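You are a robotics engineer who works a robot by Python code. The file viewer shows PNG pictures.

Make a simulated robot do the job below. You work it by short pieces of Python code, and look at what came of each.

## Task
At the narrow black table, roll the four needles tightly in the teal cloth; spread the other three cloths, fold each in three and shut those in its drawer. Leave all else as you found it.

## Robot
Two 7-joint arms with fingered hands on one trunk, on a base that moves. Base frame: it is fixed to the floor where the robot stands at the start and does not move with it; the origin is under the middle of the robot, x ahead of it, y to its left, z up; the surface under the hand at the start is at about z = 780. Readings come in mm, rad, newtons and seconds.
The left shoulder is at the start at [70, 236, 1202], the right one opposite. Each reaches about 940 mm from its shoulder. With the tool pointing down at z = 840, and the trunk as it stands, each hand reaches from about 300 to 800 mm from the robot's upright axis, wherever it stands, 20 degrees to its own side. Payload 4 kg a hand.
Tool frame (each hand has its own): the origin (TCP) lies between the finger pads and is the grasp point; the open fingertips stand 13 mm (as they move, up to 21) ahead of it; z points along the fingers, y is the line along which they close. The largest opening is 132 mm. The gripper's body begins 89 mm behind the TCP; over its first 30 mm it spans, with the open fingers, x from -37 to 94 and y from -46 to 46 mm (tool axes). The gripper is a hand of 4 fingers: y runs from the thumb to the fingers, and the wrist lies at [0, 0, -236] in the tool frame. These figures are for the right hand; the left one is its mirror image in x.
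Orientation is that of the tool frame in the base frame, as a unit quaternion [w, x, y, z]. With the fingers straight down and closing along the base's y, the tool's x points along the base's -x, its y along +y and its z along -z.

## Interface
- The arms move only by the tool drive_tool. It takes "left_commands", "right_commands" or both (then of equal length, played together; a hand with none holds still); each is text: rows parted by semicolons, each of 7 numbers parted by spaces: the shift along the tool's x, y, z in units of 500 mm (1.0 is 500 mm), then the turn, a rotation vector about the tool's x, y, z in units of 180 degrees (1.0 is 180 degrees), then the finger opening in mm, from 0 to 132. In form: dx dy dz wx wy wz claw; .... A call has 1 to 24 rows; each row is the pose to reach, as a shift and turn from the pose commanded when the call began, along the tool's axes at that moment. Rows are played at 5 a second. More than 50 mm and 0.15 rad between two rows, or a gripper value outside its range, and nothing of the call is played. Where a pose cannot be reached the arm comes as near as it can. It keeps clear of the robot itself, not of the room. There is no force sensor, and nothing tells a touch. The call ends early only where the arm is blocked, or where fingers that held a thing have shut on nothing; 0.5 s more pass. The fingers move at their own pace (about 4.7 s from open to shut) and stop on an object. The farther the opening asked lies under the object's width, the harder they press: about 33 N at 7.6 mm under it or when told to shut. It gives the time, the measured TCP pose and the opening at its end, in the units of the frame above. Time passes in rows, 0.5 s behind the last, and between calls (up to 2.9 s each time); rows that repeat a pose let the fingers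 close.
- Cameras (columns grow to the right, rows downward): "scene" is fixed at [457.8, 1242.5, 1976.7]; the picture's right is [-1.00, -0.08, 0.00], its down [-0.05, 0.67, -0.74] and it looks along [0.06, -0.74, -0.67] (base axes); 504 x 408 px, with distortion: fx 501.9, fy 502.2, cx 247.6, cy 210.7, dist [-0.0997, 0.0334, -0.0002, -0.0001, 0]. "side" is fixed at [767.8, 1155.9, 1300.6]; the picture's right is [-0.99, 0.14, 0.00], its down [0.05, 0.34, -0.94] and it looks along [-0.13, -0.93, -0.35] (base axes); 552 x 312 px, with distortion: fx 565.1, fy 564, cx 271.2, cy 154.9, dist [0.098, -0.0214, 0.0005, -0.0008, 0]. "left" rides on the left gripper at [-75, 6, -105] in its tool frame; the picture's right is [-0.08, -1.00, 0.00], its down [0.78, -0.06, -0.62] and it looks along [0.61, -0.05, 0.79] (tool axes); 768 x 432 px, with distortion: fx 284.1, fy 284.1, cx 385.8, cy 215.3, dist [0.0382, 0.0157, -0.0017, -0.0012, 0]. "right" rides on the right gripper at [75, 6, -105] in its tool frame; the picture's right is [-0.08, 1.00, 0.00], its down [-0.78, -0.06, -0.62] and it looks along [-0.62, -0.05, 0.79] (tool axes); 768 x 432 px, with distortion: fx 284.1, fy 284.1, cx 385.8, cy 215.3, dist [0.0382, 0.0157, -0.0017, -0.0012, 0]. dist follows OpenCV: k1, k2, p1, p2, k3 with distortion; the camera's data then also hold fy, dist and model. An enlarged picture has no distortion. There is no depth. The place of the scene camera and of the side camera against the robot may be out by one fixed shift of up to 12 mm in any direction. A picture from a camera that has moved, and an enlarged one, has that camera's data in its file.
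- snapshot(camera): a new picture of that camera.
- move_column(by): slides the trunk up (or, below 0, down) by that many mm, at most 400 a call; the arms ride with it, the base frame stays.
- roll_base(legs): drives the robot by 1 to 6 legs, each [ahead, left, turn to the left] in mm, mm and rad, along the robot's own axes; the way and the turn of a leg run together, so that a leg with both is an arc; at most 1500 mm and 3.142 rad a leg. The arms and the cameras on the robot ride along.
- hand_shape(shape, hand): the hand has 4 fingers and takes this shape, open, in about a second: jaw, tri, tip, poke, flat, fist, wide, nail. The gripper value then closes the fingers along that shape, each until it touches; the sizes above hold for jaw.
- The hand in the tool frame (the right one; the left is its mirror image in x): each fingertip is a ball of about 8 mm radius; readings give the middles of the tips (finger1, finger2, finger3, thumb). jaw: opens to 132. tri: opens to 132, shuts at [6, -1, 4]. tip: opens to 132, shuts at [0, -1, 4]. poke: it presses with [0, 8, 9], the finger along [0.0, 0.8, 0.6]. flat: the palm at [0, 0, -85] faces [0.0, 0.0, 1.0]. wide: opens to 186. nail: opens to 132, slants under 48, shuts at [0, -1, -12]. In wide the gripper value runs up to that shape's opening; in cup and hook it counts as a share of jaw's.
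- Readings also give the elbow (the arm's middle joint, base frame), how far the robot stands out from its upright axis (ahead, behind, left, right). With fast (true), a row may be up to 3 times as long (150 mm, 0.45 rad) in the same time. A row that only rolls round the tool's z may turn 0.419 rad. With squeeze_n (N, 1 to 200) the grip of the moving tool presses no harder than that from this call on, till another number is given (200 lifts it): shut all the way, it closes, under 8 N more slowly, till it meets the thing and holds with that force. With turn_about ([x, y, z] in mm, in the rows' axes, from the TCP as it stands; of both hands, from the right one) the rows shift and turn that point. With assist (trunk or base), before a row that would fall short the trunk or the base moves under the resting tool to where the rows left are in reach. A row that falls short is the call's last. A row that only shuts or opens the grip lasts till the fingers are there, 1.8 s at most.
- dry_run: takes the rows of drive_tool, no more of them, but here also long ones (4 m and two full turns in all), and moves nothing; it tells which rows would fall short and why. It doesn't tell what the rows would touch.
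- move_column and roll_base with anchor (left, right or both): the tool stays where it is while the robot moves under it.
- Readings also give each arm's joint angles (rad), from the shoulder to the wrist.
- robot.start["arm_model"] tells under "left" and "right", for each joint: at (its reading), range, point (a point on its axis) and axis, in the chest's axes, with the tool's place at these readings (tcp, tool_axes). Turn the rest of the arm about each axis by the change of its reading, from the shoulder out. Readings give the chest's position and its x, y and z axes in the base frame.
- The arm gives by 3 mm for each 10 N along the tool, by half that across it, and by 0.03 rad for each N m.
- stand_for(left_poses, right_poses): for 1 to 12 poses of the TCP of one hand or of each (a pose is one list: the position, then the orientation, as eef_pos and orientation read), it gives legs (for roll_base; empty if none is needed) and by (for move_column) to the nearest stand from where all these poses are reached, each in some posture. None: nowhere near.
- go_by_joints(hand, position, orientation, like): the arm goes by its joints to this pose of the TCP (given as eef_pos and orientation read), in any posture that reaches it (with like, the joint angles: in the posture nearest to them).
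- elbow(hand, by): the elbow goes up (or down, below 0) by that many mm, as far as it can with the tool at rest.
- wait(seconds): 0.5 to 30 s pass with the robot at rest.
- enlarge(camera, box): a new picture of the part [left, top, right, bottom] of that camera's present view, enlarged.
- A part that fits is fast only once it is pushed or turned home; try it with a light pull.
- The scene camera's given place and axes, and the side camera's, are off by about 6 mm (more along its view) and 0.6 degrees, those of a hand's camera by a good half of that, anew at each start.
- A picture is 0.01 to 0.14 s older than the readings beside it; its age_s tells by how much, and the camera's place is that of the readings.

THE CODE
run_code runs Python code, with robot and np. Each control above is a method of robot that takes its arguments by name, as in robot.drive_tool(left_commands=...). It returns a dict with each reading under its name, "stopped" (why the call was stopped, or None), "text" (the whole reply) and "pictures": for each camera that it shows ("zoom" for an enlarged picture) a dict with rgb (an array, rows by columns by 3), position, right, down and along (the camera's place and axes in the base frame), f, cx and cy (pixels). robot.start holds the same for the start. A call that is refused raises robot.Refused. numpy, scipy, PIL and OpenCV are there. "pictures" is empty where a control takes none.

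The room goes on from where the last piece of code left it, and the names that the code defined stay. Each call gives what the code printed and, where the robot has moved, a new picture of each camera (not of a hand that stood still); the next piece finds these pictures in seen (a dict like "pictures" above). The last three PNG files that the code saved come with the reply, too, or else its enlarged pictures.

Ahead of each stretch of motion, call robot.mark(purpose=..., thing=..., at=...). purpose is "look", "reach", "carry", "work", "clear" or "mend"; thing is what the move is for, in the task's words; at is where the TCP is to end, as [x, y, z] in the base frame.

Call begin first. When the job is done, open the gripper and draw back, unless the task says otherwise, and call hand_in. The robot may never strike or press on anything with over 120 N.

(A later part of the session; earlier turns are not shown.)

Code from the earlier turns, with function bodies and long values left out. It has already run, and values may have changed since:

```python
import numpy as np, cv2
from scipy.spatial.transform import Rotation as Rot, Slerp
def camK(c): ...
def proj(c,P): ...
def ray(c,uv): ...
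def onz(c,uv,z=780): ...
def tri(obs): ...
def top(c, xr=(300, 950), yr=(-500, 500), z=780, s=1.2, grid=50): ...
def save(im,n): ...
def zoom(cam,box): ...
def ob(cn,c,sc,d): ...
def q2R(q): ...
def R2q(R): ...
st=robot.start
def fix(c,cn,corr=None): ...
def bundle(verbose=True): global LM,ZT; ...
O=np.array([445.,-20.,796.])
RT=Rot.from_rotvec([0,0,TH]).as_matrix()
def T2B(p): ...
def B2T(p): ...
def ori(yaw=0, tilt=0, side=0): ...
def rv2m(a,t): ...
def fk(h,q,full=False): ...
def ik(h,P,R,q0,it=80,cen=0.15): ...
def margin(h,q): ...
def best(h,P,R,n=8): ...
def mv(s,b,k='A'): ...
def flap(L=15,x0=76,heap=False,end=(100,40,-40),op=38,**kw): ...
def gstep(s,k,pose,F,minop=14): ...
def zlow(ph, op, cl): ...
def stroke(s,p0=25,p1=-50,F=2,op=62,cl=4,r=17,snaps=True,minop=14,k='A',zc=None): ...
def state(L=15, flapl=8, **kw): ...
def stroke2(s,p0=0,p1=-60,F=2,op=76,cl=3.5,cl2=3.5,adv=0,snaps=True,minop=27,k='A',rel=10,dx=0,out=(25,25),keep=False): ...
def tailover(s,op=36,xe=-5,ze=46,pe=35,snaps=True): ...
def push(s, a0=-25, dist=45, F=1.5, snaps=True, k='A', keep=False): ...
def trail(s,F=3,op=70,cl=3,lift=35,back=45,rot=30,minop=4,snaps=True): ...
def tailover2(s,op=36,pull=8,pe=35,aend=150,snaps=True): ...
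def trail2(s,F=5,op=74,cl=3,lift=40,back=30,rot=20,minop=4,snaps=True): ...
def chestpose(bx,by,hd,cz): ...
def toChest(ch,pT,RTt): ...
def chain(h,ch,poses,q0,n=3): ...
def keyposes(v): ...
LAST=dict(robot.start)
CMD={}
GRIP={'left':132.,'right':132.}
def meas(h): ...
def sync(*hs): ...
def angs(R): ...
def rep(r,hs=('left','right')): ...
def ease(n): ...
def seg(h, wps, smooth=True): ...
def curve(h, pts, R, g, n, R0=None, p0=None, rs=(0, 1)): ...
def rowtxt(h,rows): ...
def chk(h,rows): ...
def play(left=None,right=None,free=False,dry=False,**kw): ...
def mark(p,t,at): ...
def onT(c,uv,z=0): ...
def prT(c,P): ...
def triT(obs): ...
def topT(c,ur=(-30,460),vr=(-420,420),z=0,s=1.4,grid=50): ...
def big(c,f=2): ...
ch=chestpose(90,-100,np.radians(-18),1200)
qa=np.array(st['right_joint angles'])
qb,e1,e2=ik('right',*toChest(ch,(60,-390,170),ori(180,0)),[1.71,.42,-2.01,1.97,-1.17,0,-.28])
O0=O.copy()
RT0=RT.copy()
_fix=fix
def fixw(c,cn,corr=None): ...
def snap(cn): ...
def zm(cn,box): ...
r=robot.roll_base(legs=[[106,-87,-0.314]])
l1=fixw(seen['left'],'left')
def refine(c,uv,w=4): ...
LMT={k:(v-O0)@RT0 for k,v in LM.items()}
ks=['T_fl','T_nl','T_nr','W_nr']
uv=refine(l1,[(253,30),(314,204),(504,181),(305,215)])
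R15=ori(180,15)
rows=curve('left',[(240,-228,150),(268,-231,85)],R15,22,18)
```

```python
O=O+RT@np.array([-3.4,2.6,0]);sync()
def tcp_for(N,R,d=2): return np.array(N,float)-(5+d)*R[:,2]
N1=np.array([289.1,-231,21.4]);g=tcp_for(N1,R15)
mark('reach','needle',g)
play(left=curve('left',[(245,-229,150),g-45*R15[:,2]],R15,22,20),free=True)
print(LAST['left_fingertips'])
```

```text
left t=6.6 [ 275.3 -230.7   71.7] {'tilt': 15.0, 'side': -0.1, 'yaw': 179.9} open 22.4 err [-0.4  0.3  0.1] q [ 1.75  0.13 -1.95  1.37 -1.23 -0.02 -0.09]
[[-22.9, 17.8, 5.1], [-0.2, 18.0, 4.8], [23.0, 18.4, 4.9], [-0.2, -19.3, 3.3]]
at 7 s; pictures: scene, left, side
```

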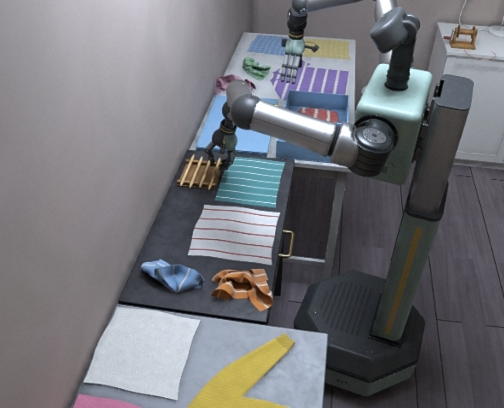

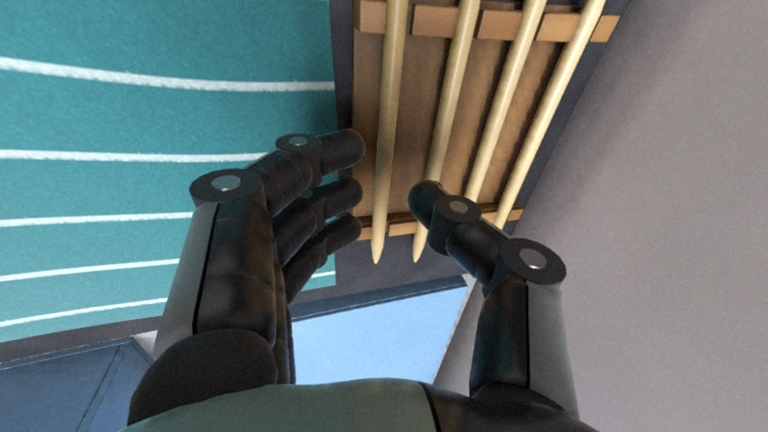

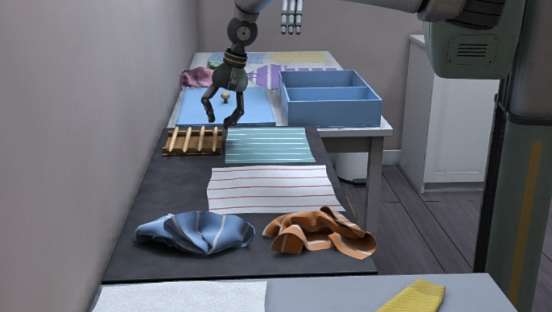

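```python
def tips(h):
    p,R=meas(h);return p+np.array(LAST[h+'_fingertips'])@R.T
def overlay(c,pts=(),lines=(),f=2,circ=()):
    im=big(c,f);g=lambda P:tuple(((prT(c,P)[0]+.5)*f-.5).round().astype(int).tolist())
    for P in pts: cv2.drawMarker(im,g(P),(255,0,0),cv2.MARKER_CROSS,12,1)
    for P,r in circ:
        d=(T2B(P)-c['position'])@c['along'];cv2.circle(im,g(P),int(r*c['f']/d*f),(255,0,255),1)
    for a,b in lines:
        q=[g(np.array(a)+(np.array(b)-np.array(a))*s) for s in np.linspace(0,1,20)];cv2.polylines(im,[np.array(q,np.int32)],False,(255,0,0),1)
    return im
NL=[(LMT['n%da'%i],LMT['n%db'%i]) for i in(1,2,3,4)]
c=snap('left');save(overlay(c,[LMT['T_fr']],NL,1.8,[(p,8) for p in tips('left')]),'a.png')
cs=zm('side',[170,55,275,160]);save(overlay(cs,[],NL,2.5,[(p,8) for p in tips('left')]),'b.png')
```

```text
at 7 s; pictures: a.png, b.png
```

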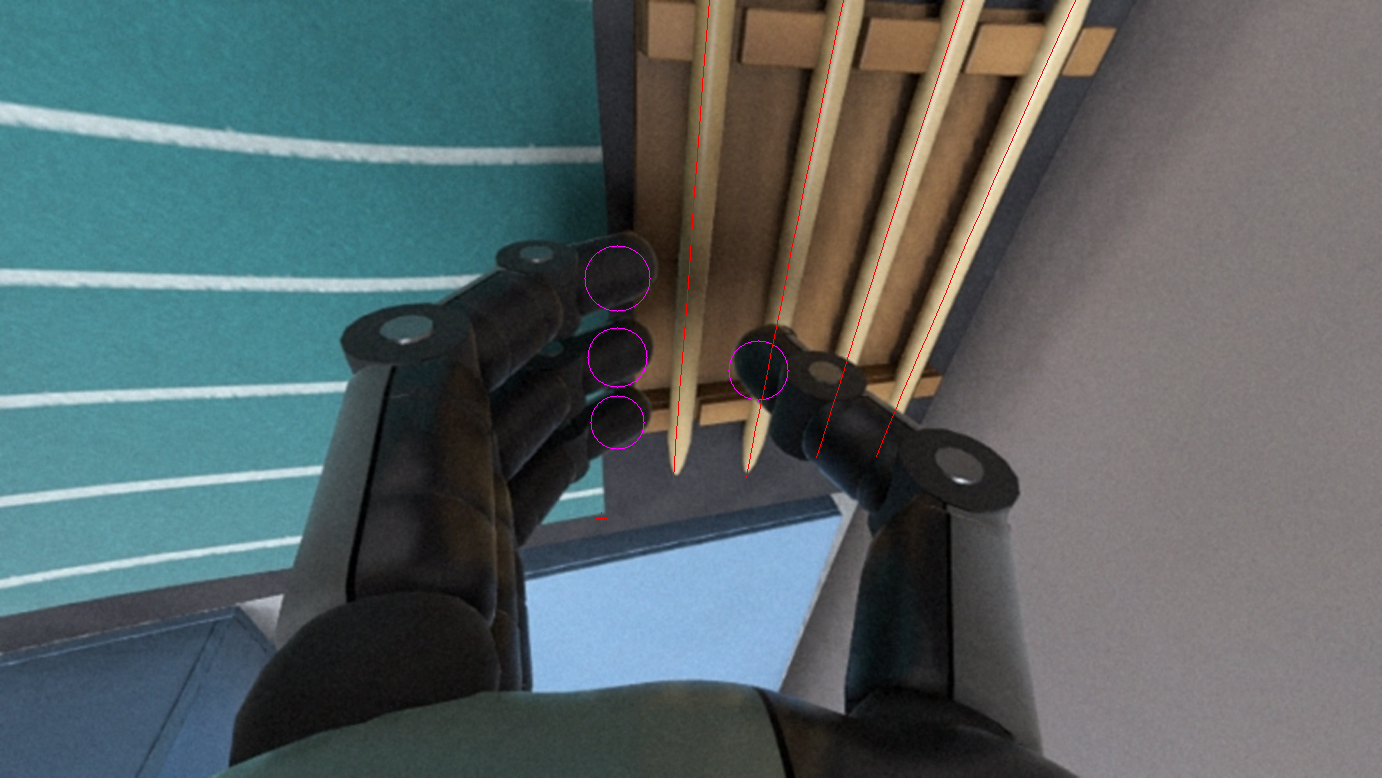

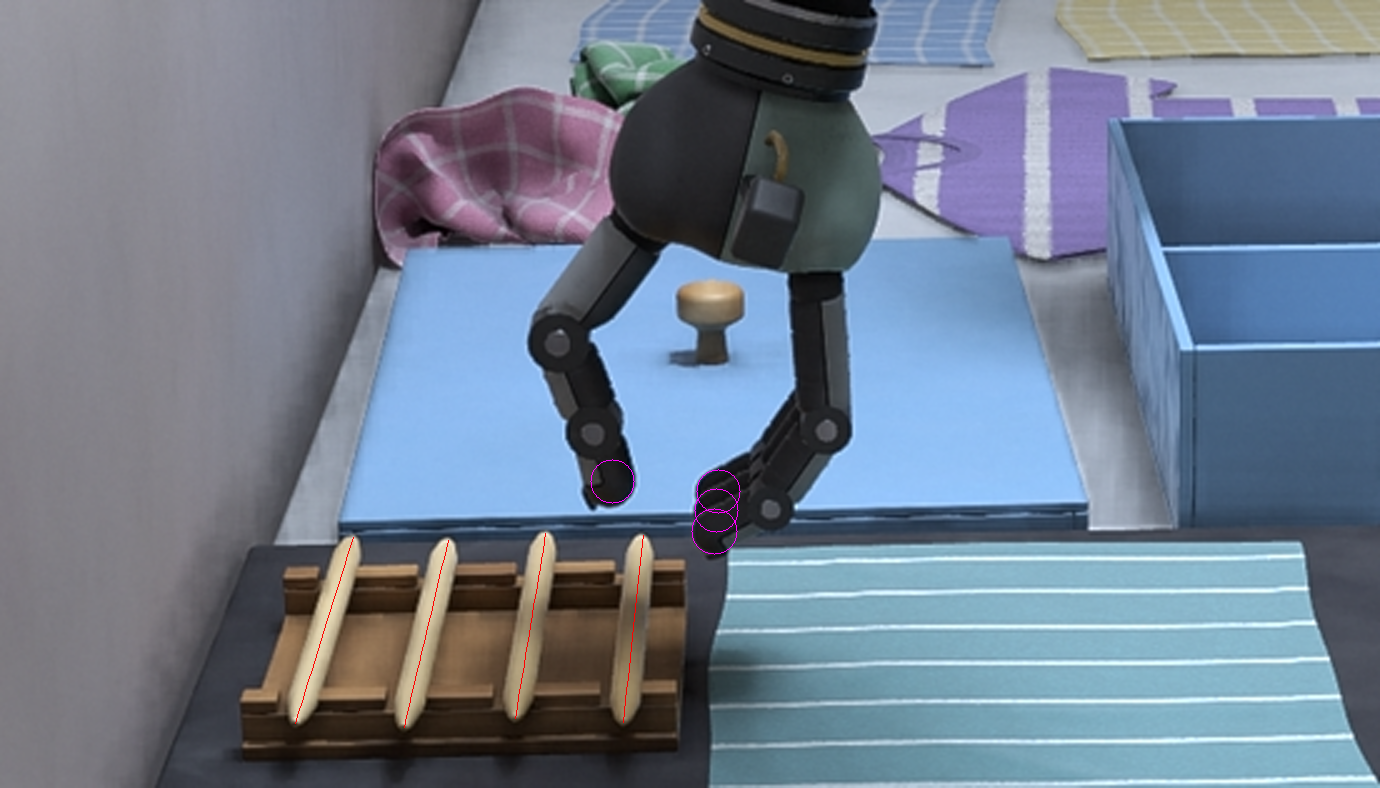

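```python
g=tcp_for(N1+[.5,0,0],R15,1.5)
rows=curve('left',[g],R15,22,6)+[(g,R15,0)]
play(left=rows,squeeze_n=8)
print(LAST['left_fingertips'])
cs=zm('side',[170,85,275,160]);save(overlay(cs,[],[],2,[(p,8) for p in tips('left')]),'b.png')
```

```text
left t=10.4 [ 286.9 -230.9   29. ] {'tilt': 15.0, 'side': 0.0, 'yaw': -179.8} open 5.1 err [-1.   0.1  1.3] q [ 1.67  0.1  -1.99  1.27 -1.17 -0.05 -0.13]
[[-22.6, 9.2, 4.6], [0.4, 9.4, 4.1], [23.6, 9.4, 5.2], [-0.1, -11.9, 3.0]]
at 10 s; pictures: scene, left, side, b.png
```

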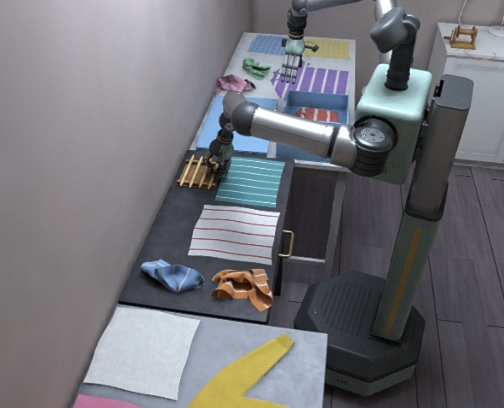

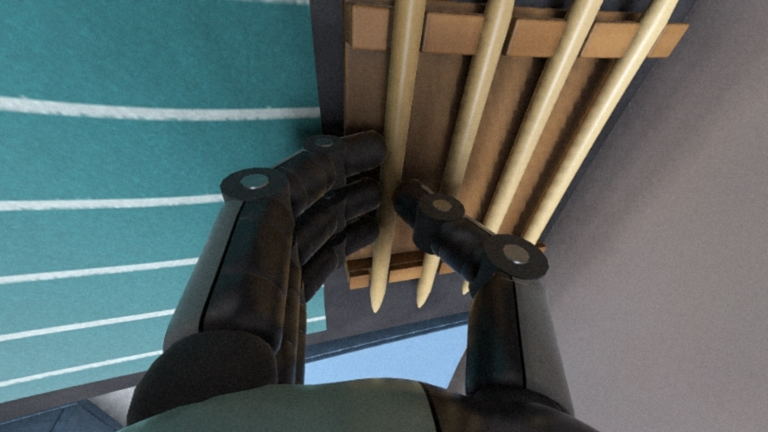

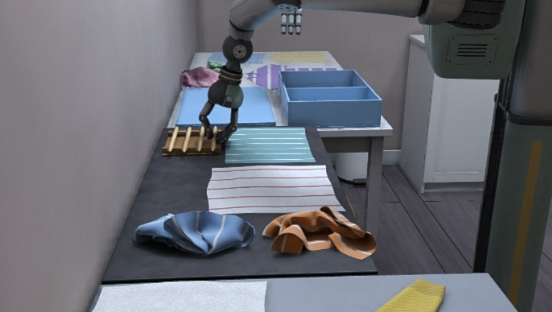

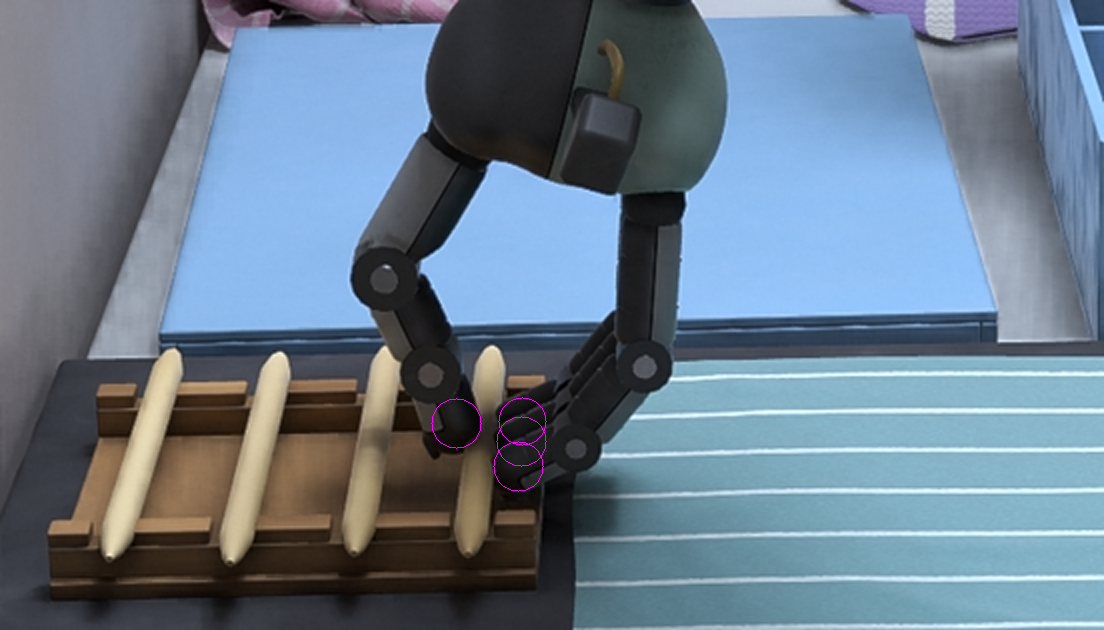

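```python
p,R=meas('left');NT=R.T@(N1+[.5,0,0]-p);print(NT)
R5=ori(180,5);P1=np.array([142,-232.5,9.]);g=P1-R5@NT
mark('carry','needle',g)
p0=CMD['left'][0]
rows=curve('left',[p0+[-1,0,18],p0+[-35,0,34],g+[40,0,36],g+[0,0,10]],R5,0,13,rs=(.2,1))
play(left=rows,free=True)
c=snap('left');p,R=meas('left');N=p+R@NT
save(overlay(c,[LMT['T_nr'],LMT['T_fr']],[(N-[0,99,0],N+[0,99,0])],1.6,[(p,8) for p in tips('left')]),'a.png')
cs=zm('side',[215,95,320,170]);save(overlay(cs,[N-[0,99,0],N+[0,99,0]],[],2,[(p,8) for p in tips('left')]),'b.png')
```

```text
[ 0.057 -0.625  8.034]
left t=13.5 [ 139.8 -232.3   27.8] {'tilt': 5.0, 'side': -0.2, 'yaw': -179.8} open 5.1 err [-0.9  0.2  0.9] q [ 1.7   0.14 -1.94  1.67 -1.22  0.    0.19]
at 13 s; pictures: scene, left, side, a.png, b.png
```

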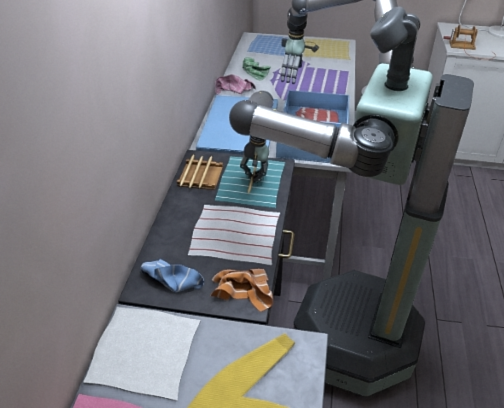

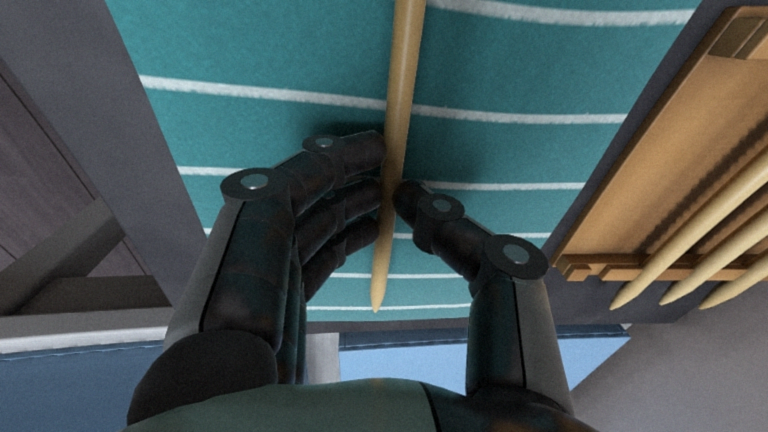

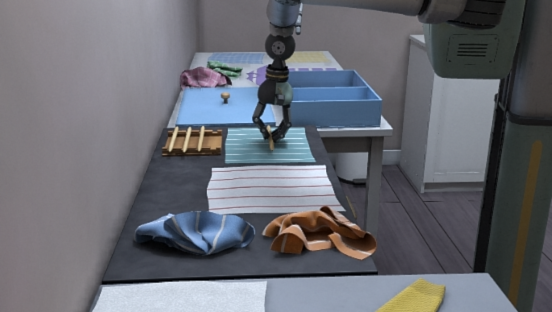

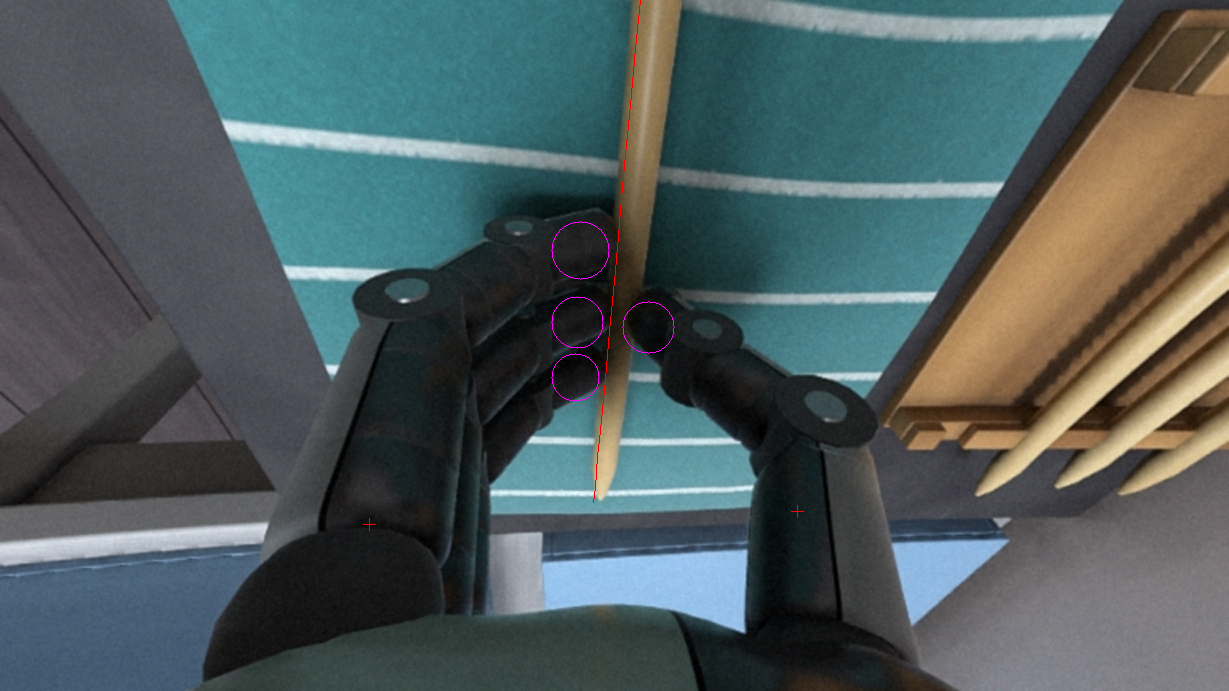

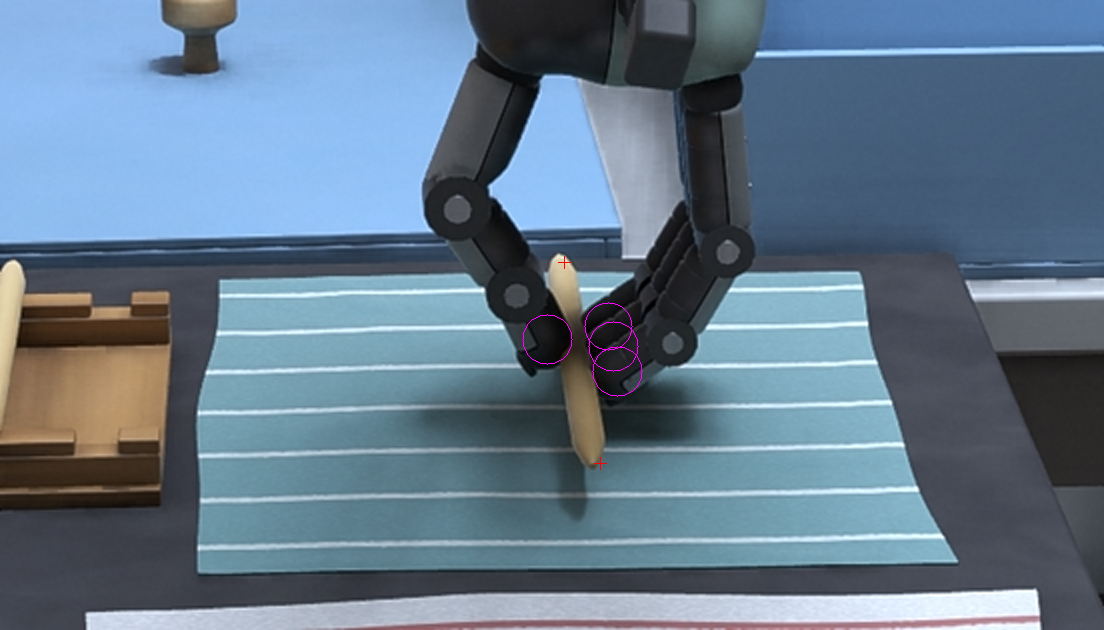

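```python
p0=CMD['left'][0];g=p0+[-2,0,-11.5]
mark('carry','needle',g)
play(left=seg('left',[(g,None,0,4),(None,None,20,1)]))
N2=np.array([325.6,-236.2,21.3]);g2=tcp_for(N2,R15,1.5)+[-1,0,-.5]
mark('reach','needle',g2)
play(left=curve('left',[g+[0,0,22],g+[50,0,45],g2+[-45,0,42],g2-25*R15[:,2]],R15,21,12,rs=(.2,.9)),free=True)
c=snap('left')
save(overlay(c,[],NL[1:]+[((141,-331,7.5),(141,-133,7.5))],1.6,[(p,8) for p in tips('left')]),'a.png')
cs=zm('side',[185,95,320,170]);save(overlay(cs,[(141,-331,7.5),(141,-133,7.5)],[],2),'b.png')
```

```text
left t=15.7 [ 138.5 -232.7   17.7] {'tilt': 4.8, 'side': -0.4, 'yaw': -179.8} open 25.7 err [ 0.7 -0.4  1.4] q [ 1.68  0.13 -1.95  1.66 -1.21 -0.01  0.19]
left t=18.5 [ 316.9 -236.3   51.2] {'tilt': 15.0, 'side': 0.1, 'yaw': 179.9} open 22.4 err [ 0.4 -0.1 -0. ] q [ 1.75  0.03 -2.1   1.16 -1.1   0.1  -0.16]
at 18 s; pictures: scene, left, side, a.png, b.png
```

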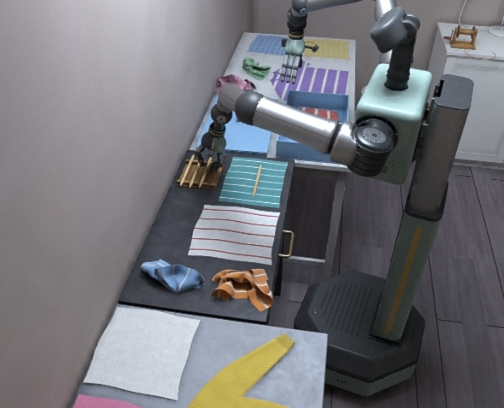

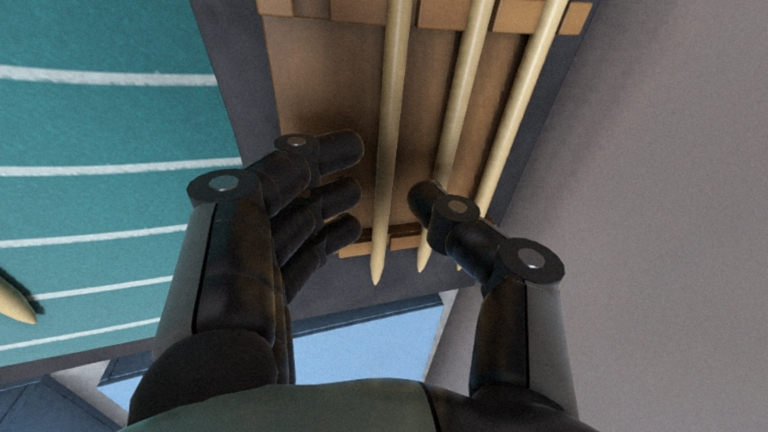

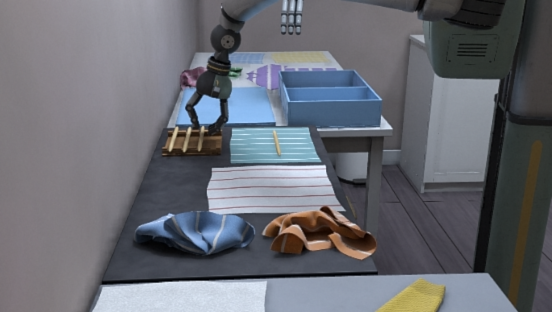

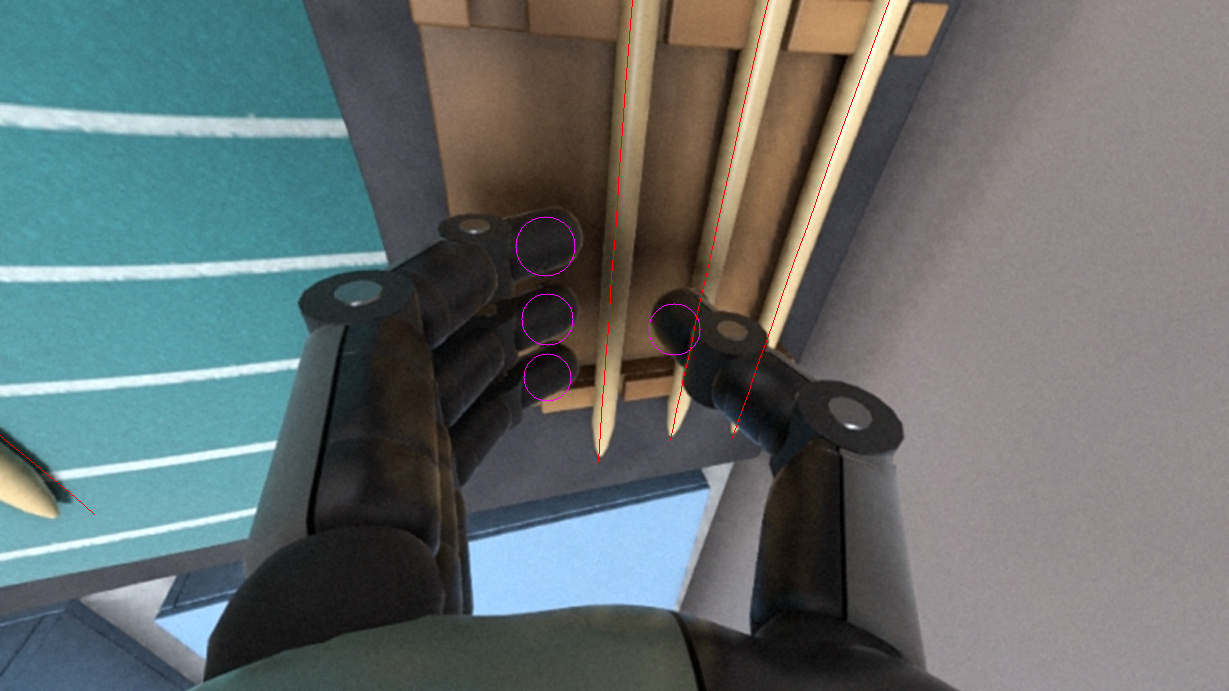

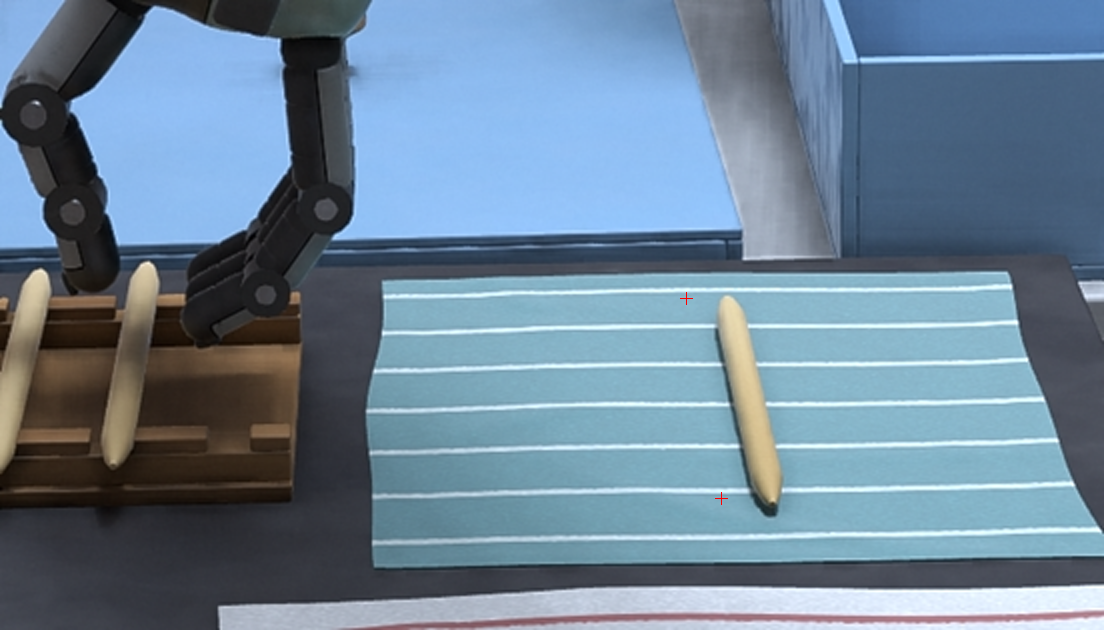

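```python
px=lambda l,f=2:(np.array(l,float)+.5)/f-.5
print(onT(cs,px([(383,281),(374,568),(1007,272)]),1.8).round(1))
cz=zm('scene',[200,145,300,220])
save(topT(cz,(-10,300),(-400,-60),2,3,20),'a.png')
print(triT([(cs,px((728,297))),(c,px((57,516),1.6))]),onT(cs,px([(771,506)]),7.5))
g2=tcp_for(N2,R15,1.5)+[0,0,-.5]
rows=curve('left',[g2],R15,21,4)+[(g2,R15,0)]
play(left=rows,squeeze_n=8)
print(LAST['left_fingertips'])
```

```text
[[ 246.  -373.8    1.8]
 [ 246.7  -94.9    1.8]
 [  24.3 -371.5    1.8]]
(array([ 127.2, -334.7,    4.5]), [2.0, 2.0]) [[ 126.126 -125.212    7.5  ]]
left t=21.3 [ 323.5 -236.5   27. ] {'tilt': 15.0, 'side': 0.1, 'yaw': 179.9} open 6.8 err [-0.4 -0.3 -0.1] q [ 1.7   0.01 -2.13  1.1  -1.07  0.1  -0.19]
[[-22.3, 12.2, 3.9], [0.6, 12.0, 4.8], [22.4, 10.7, 5.4], [0.1, -11.0, 3.3]]
at 21 s; pictures: scene, left, side, a.png
```

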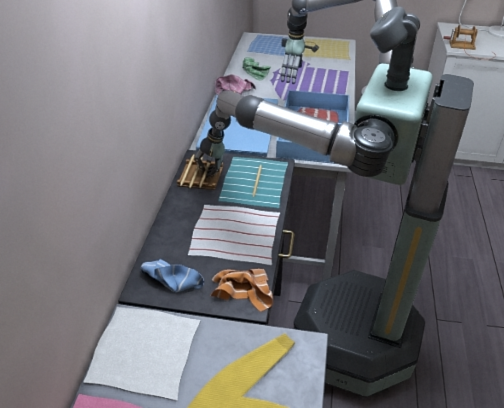

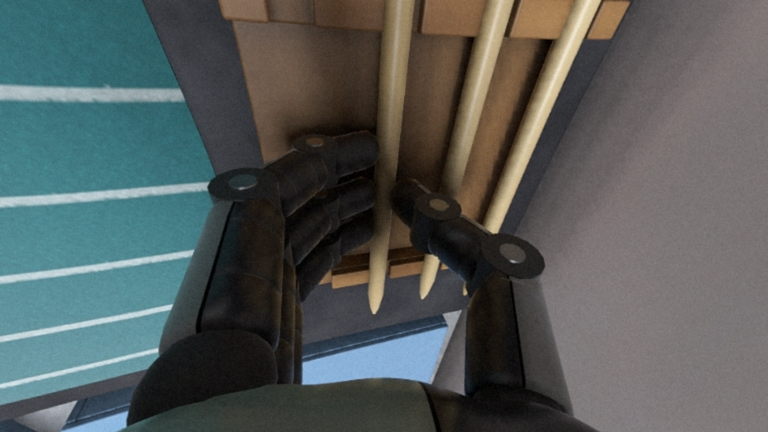

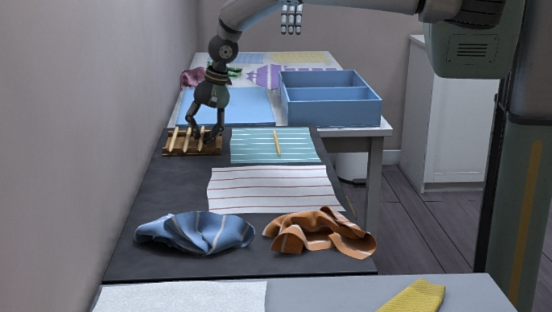

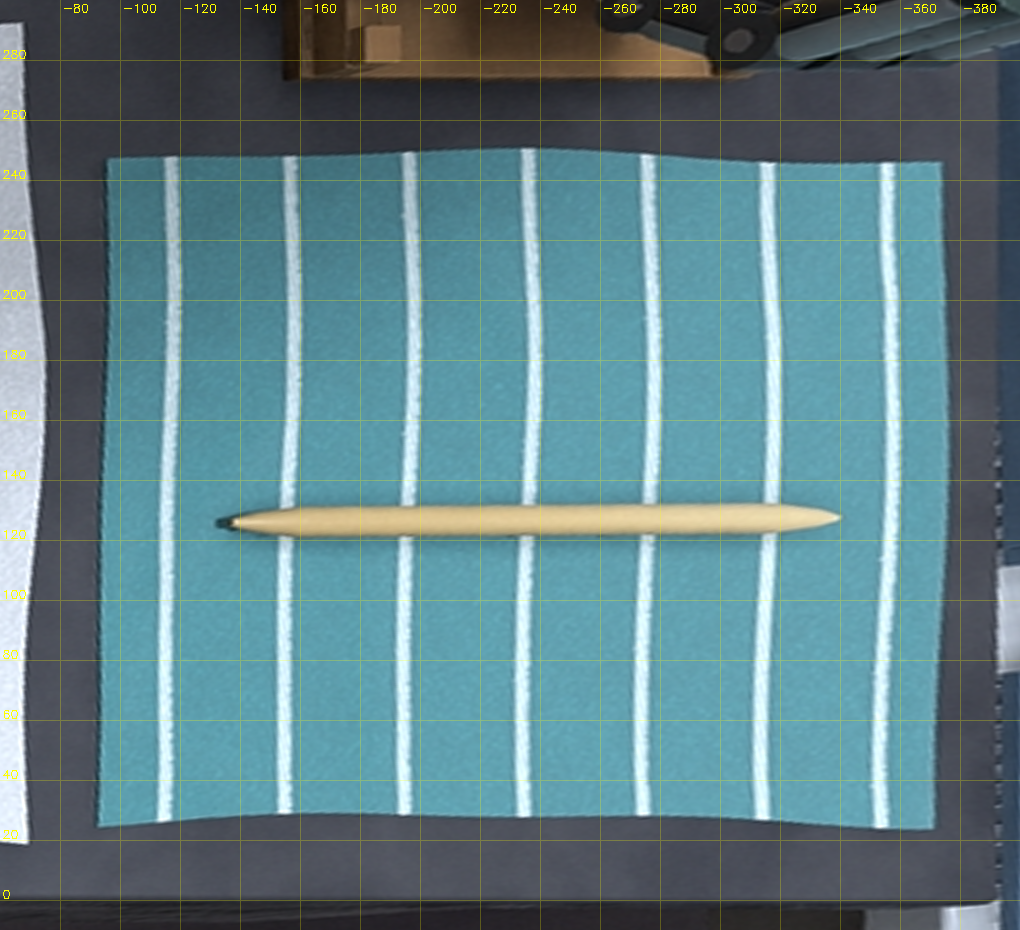

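```python
def carry_needle(Nw,P,Rp,n=13):
    p,R=meas('left');NT=R.T@(Nw-p);NT[1]=-1.0;print('in hand',NT.round(1));sync('left')
    g=np.array(P,float)-Rp@NT;mark('carry','needle',g);p0=CMD['left'][0]
    play(left=curve('left',[p0+[-1,0,18],p0+[-35,0,32],g+[40,0,26],g+[6,0,10],g],Rp,0,n,rs=(.2,.9)),free=True)
    return NT
NT=carry_needle(N2,(115.5,-232.5,17.3),R15,15)
c=snap('left');p,R=meas('left');N=p+R@NT;print(N)
save(overlay(c,[],[(N-[0,99,0],N+[0,99,0]),((127.5,-332,7),(126,-132,7))],1.6,[(p,8) for p in tips('left')]),'a.png')
cs=zm('side',[235,110,327,170]);save(overlay(cs,[N-[0,99,0],N+[0,99,0]],[],2,[(p,8) for p in tips('left')]),'b.png')
```

```text
in hand [-0.3 -1.   6. ]
left t=24.7 [ 112.5 -232.9   22.8] {'tilt': 14.8, 'side': 0.2, 'yaw': -179.7} open 6.5 err [-0.5 -0.1 -0.1] q [ 1.72  0.05 -1.99  1.83 -1.25 -0.19  0.43]
[ 114.971 -232.61    17.212]
at 25 s; pictures: scene, left, side, a.png, b.png
```

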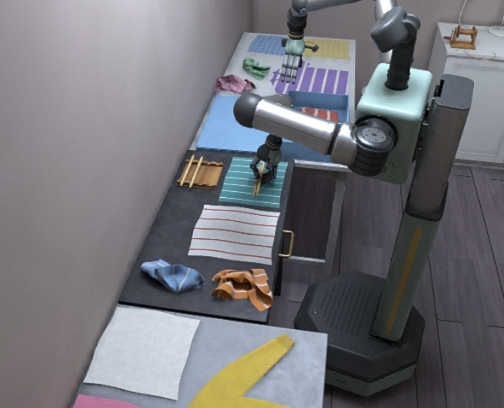

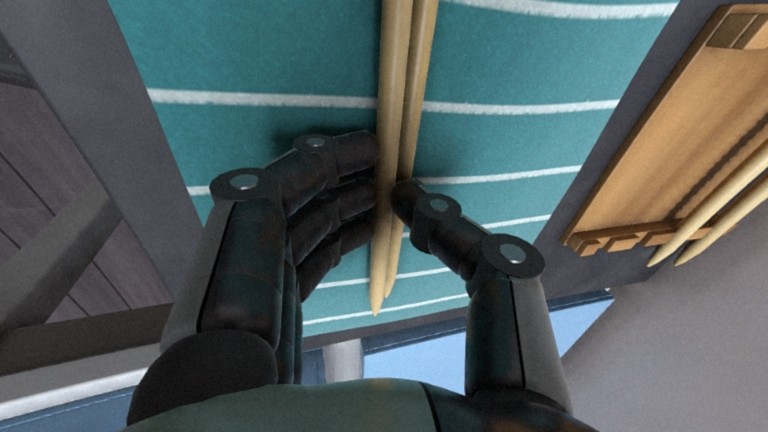

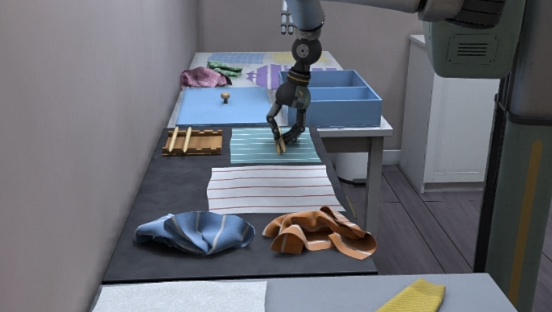

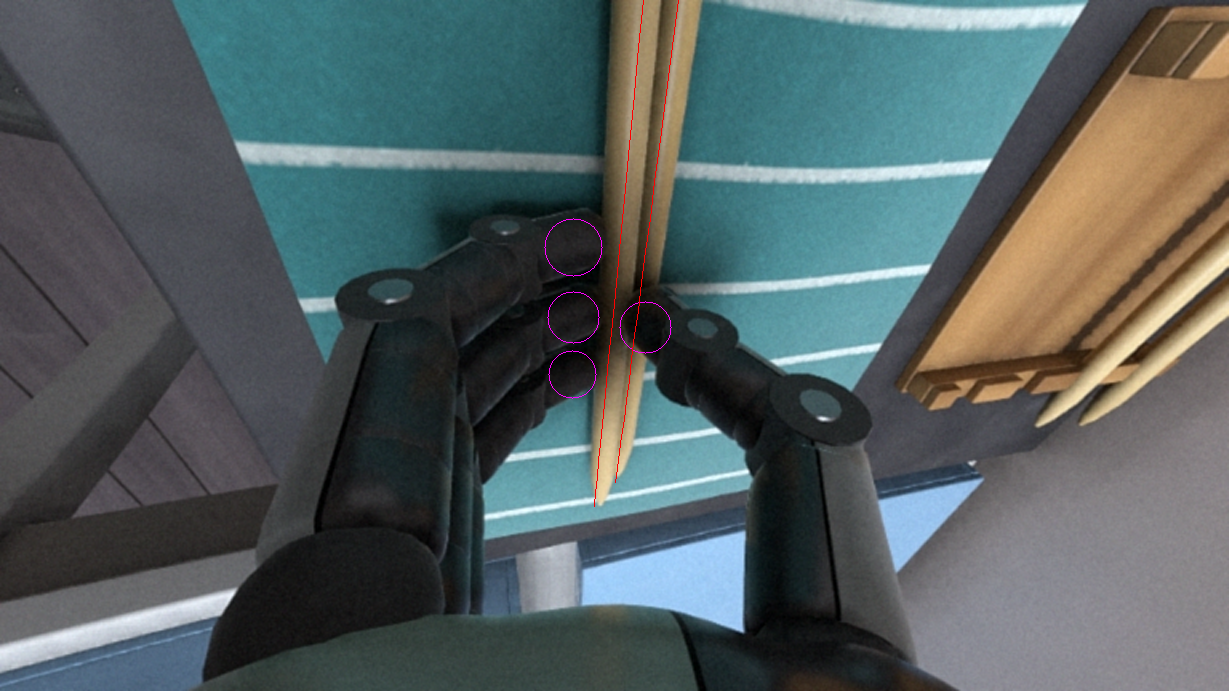

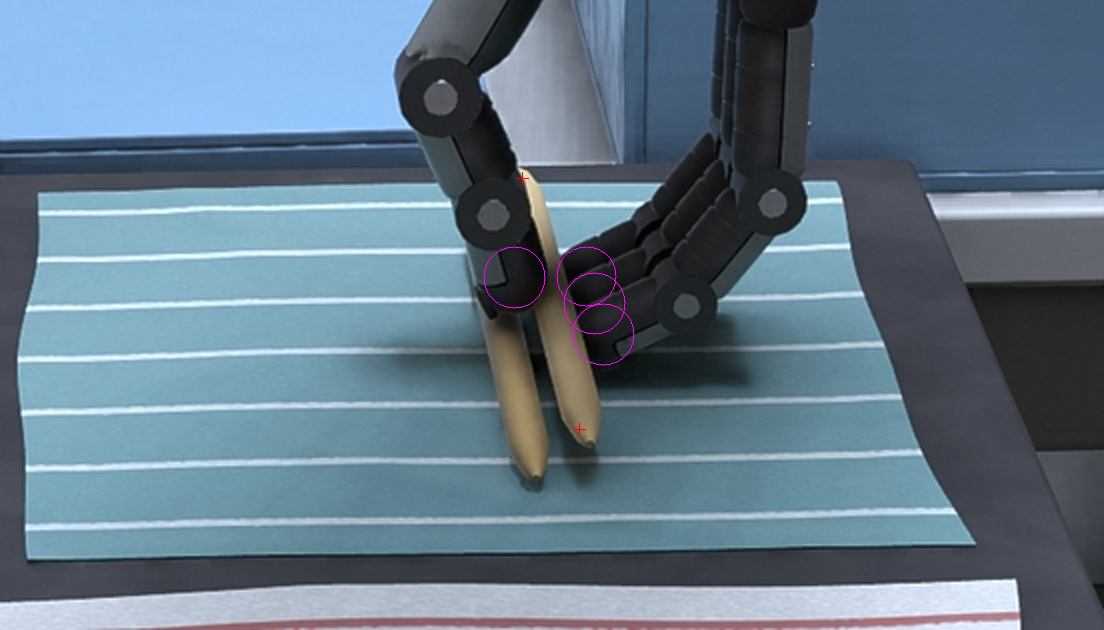

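```python
def release_and_next(Nn,Rn,op=20,off=22):
    p0=CMD['left'][0];mark('clear','needle',p0+[0,0,20])
    play(left=seg('left',[(None,None,op,1)]))
    g2=tcp_for(Nn,Rn,1.5)+[0,0,-.5];mark('reach','needle',g2)
    play(left=curve('left',[p0+[0,0,20],p0+[50,0,42],g2+[-55,0,40],g2-off*Rn[:,2]],Rn,op,13,rs=(.2,.9)),free=True);return g2
N3=np.array([361.9,-230.6,21.0]);g3=release_and_next(N3,R15)
c=snap('left')
save(overlay(c,[],NL[2:],1.3,[(p,8) for p in tips('left')]),'a.png')
cs=zm('side',[235,110,327,170]);save(big(cs,1.5),'b.png')
cz=zm('scene',[200,145,300,220]);save(topT(cz,(-10,270),(-400,-60),7,2.5,20),'c.png')
```

```text
left t=26.1 [ 112.8 -233.1   23.1] {'tilt': 14.8, 'side': 0.2, 'yaw': -179.7} open 20.0 err [ 0.3 -0.2  0.3] q [ 1.72  0.06 -1.99  1.83 -1.25 -0.19  0.43]
left t=29.2 [ 355.3 -231.5   49.1] {'tilt': 15.0, 'side': -0.4, 'yaw': 179.9} open 20.0 err [ 0.8 -0.9  1.1] q [ 1.72 -0.01 -2.15  0.98 -1.07  0.19 -0.28]
at 29 s; pictures: scene, left, side, a.png, b.png, c.png
```

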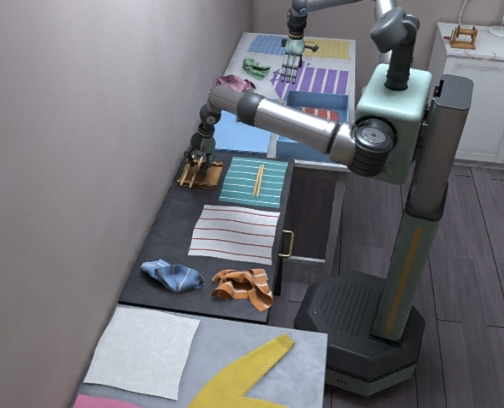

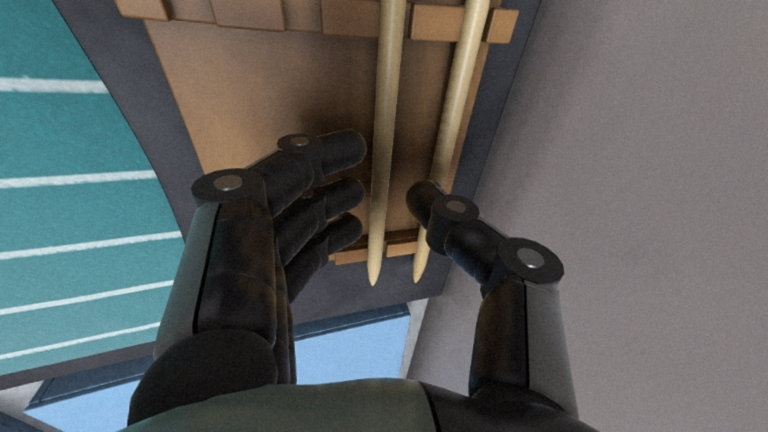

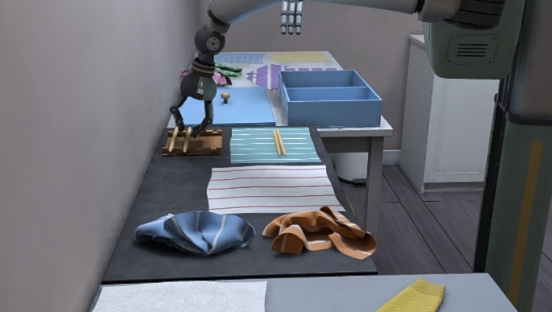

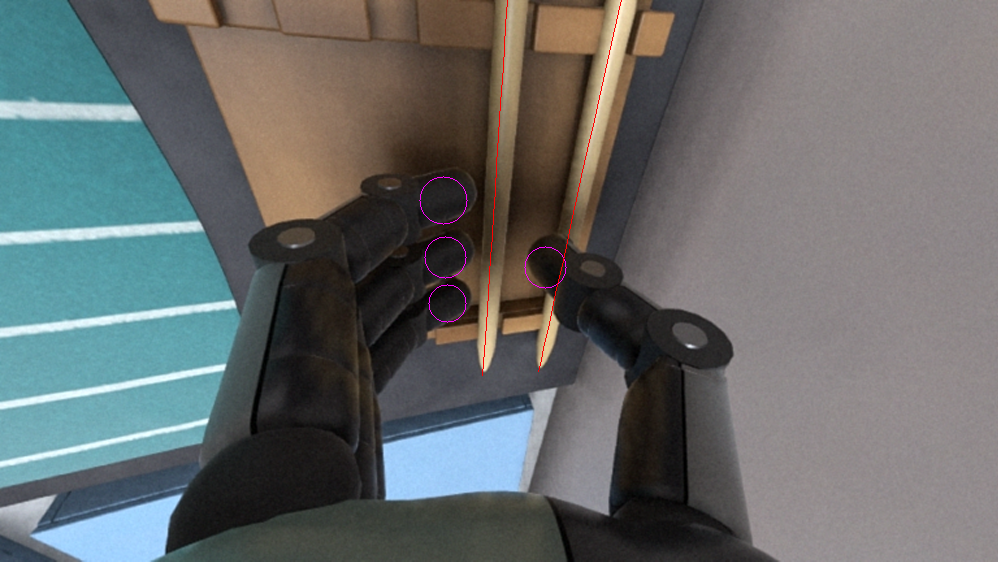

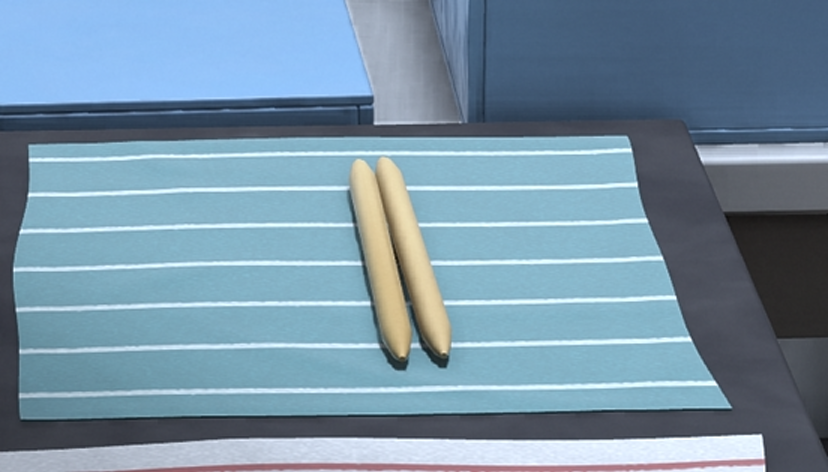

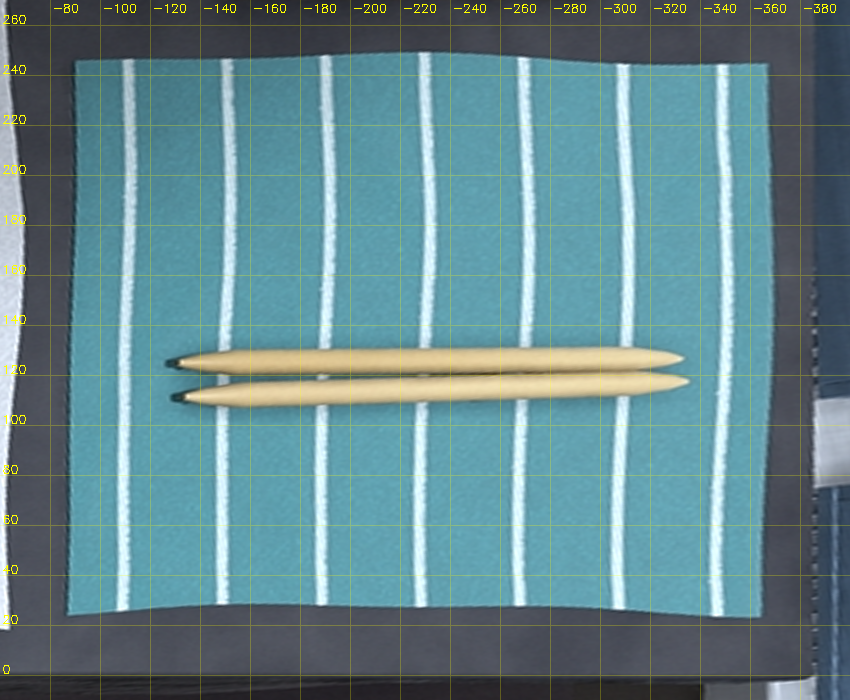

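```python
play(left=curve('left',[g3],R15,20,4)+[(g3,R15,0)],squeeze_n=8)
print(LAST['left_fingertips'])
NT=carry_needle(N3,(103.6,-232.5,17.0),R15,16)
cs=zm('side',[235,110,327,170]);p,R=meas('left');N=p+R@NT;save(overlay(cs,[N-[0,99,0],N+[0,99,0]],[],1.6,[(p,8) for p in tips('left')]),'b.png')
```

```text
left t=32.0 [ 360.  -231.    26.9] {'tilt': 15.0, 'side': 0.3, 'yaw': 179.8} open 3.8 err [-0.2 -0.4  0.1] q [ 1.67 -0.04 -2.18  0.9  -1.05  0.2  -0.3 ]
[[-23.2, 9.9, 4.8], [0.5, 8.6, 5.0], [23.0, 9.5, 5.2], [-0.2, -12.7, 3.7]]
in hand [-0.3 -1.   6.2]
left t=35.6 [ 100.7 -232.8   21.7] {'tilt': 15.1, 'side': -0.0, 'yaw': -179.6} open 3.8 err [-0.3  0.  -1. ] q [ 1.74  0.03 -2.01  1.87 -1.23 -0.19  0.49]
at 36 s; pictures: scene, left, side, b.png
```

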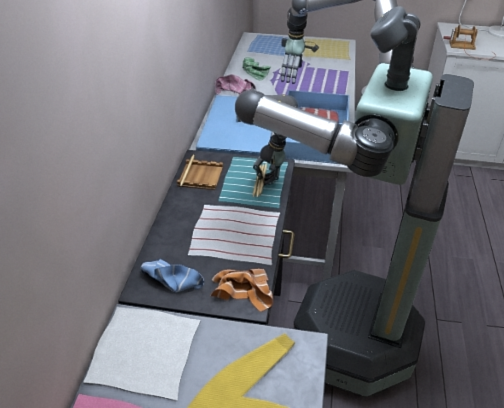

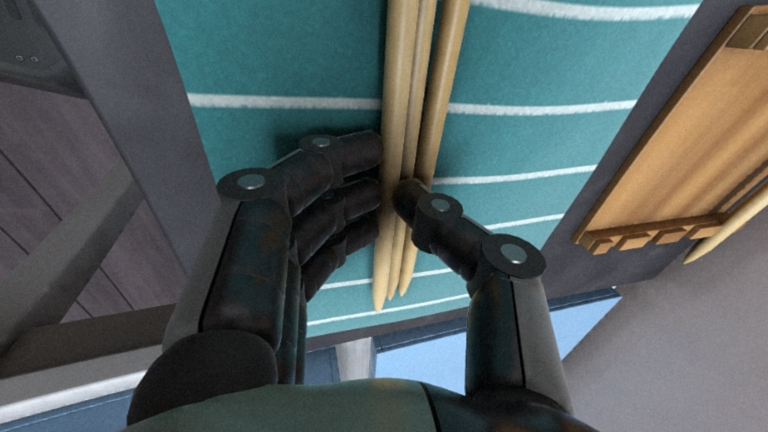

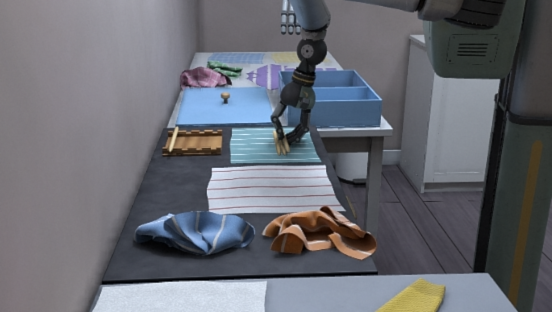

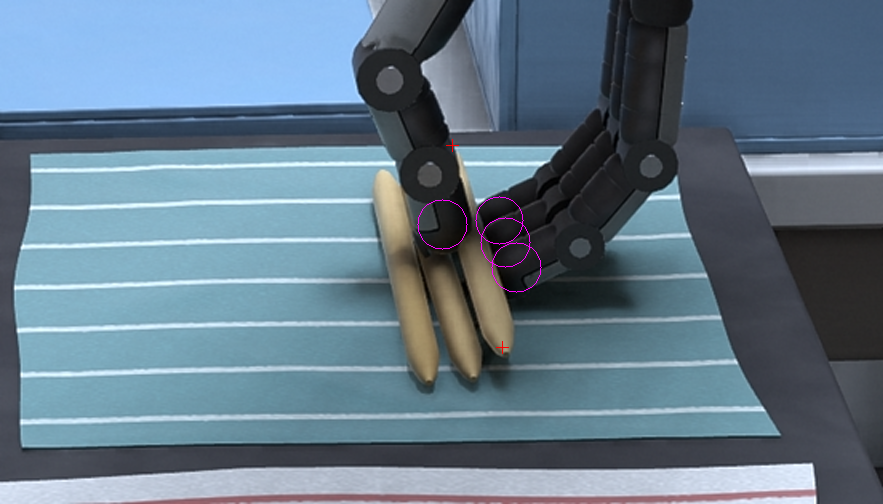

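```python
N4=np.array([397.7,-236.1,21.1]);R22=ori(180,22);g4=release_and_next(N4,R22,op=19,off=24)
c=snap('left')
save(overlay(c,[],NL[3:],1.3,[(p,8) for p in tips('left')]),'a.png')
cs=zm('side',[140,90,245,165]);save(big(cs,1.5),'b.png')
cz=zm('scene',[200,145,300,220]);save(topT(cz,(-10,270),(-400,-60),7,2.5,20),'c.png')
```

```text
left t=36.9 [ 100.9 -232.9   21.9] {'tilt': 15.1, 'side': -0.0, 'yaw': -179.6} open 17.0 err [ 0.2 -0.1  0.2] q [ 1.75  0.03 -2.01  1.87 -1.23 -0.19  0.48]
left t=40.1 [ 386.9 -237.7   50.4] {'tilt': 22.1, 'side': -0.2, 'yaw': 179.8} open 17.0 err [ 0.6 -1.6  1.5] q [ 1.7  -0.04 -2.17  0.93 -1.02  0.08 -0.28]
at 40 s; pictures: scene, left, side, a.png, b.png, c.png
```

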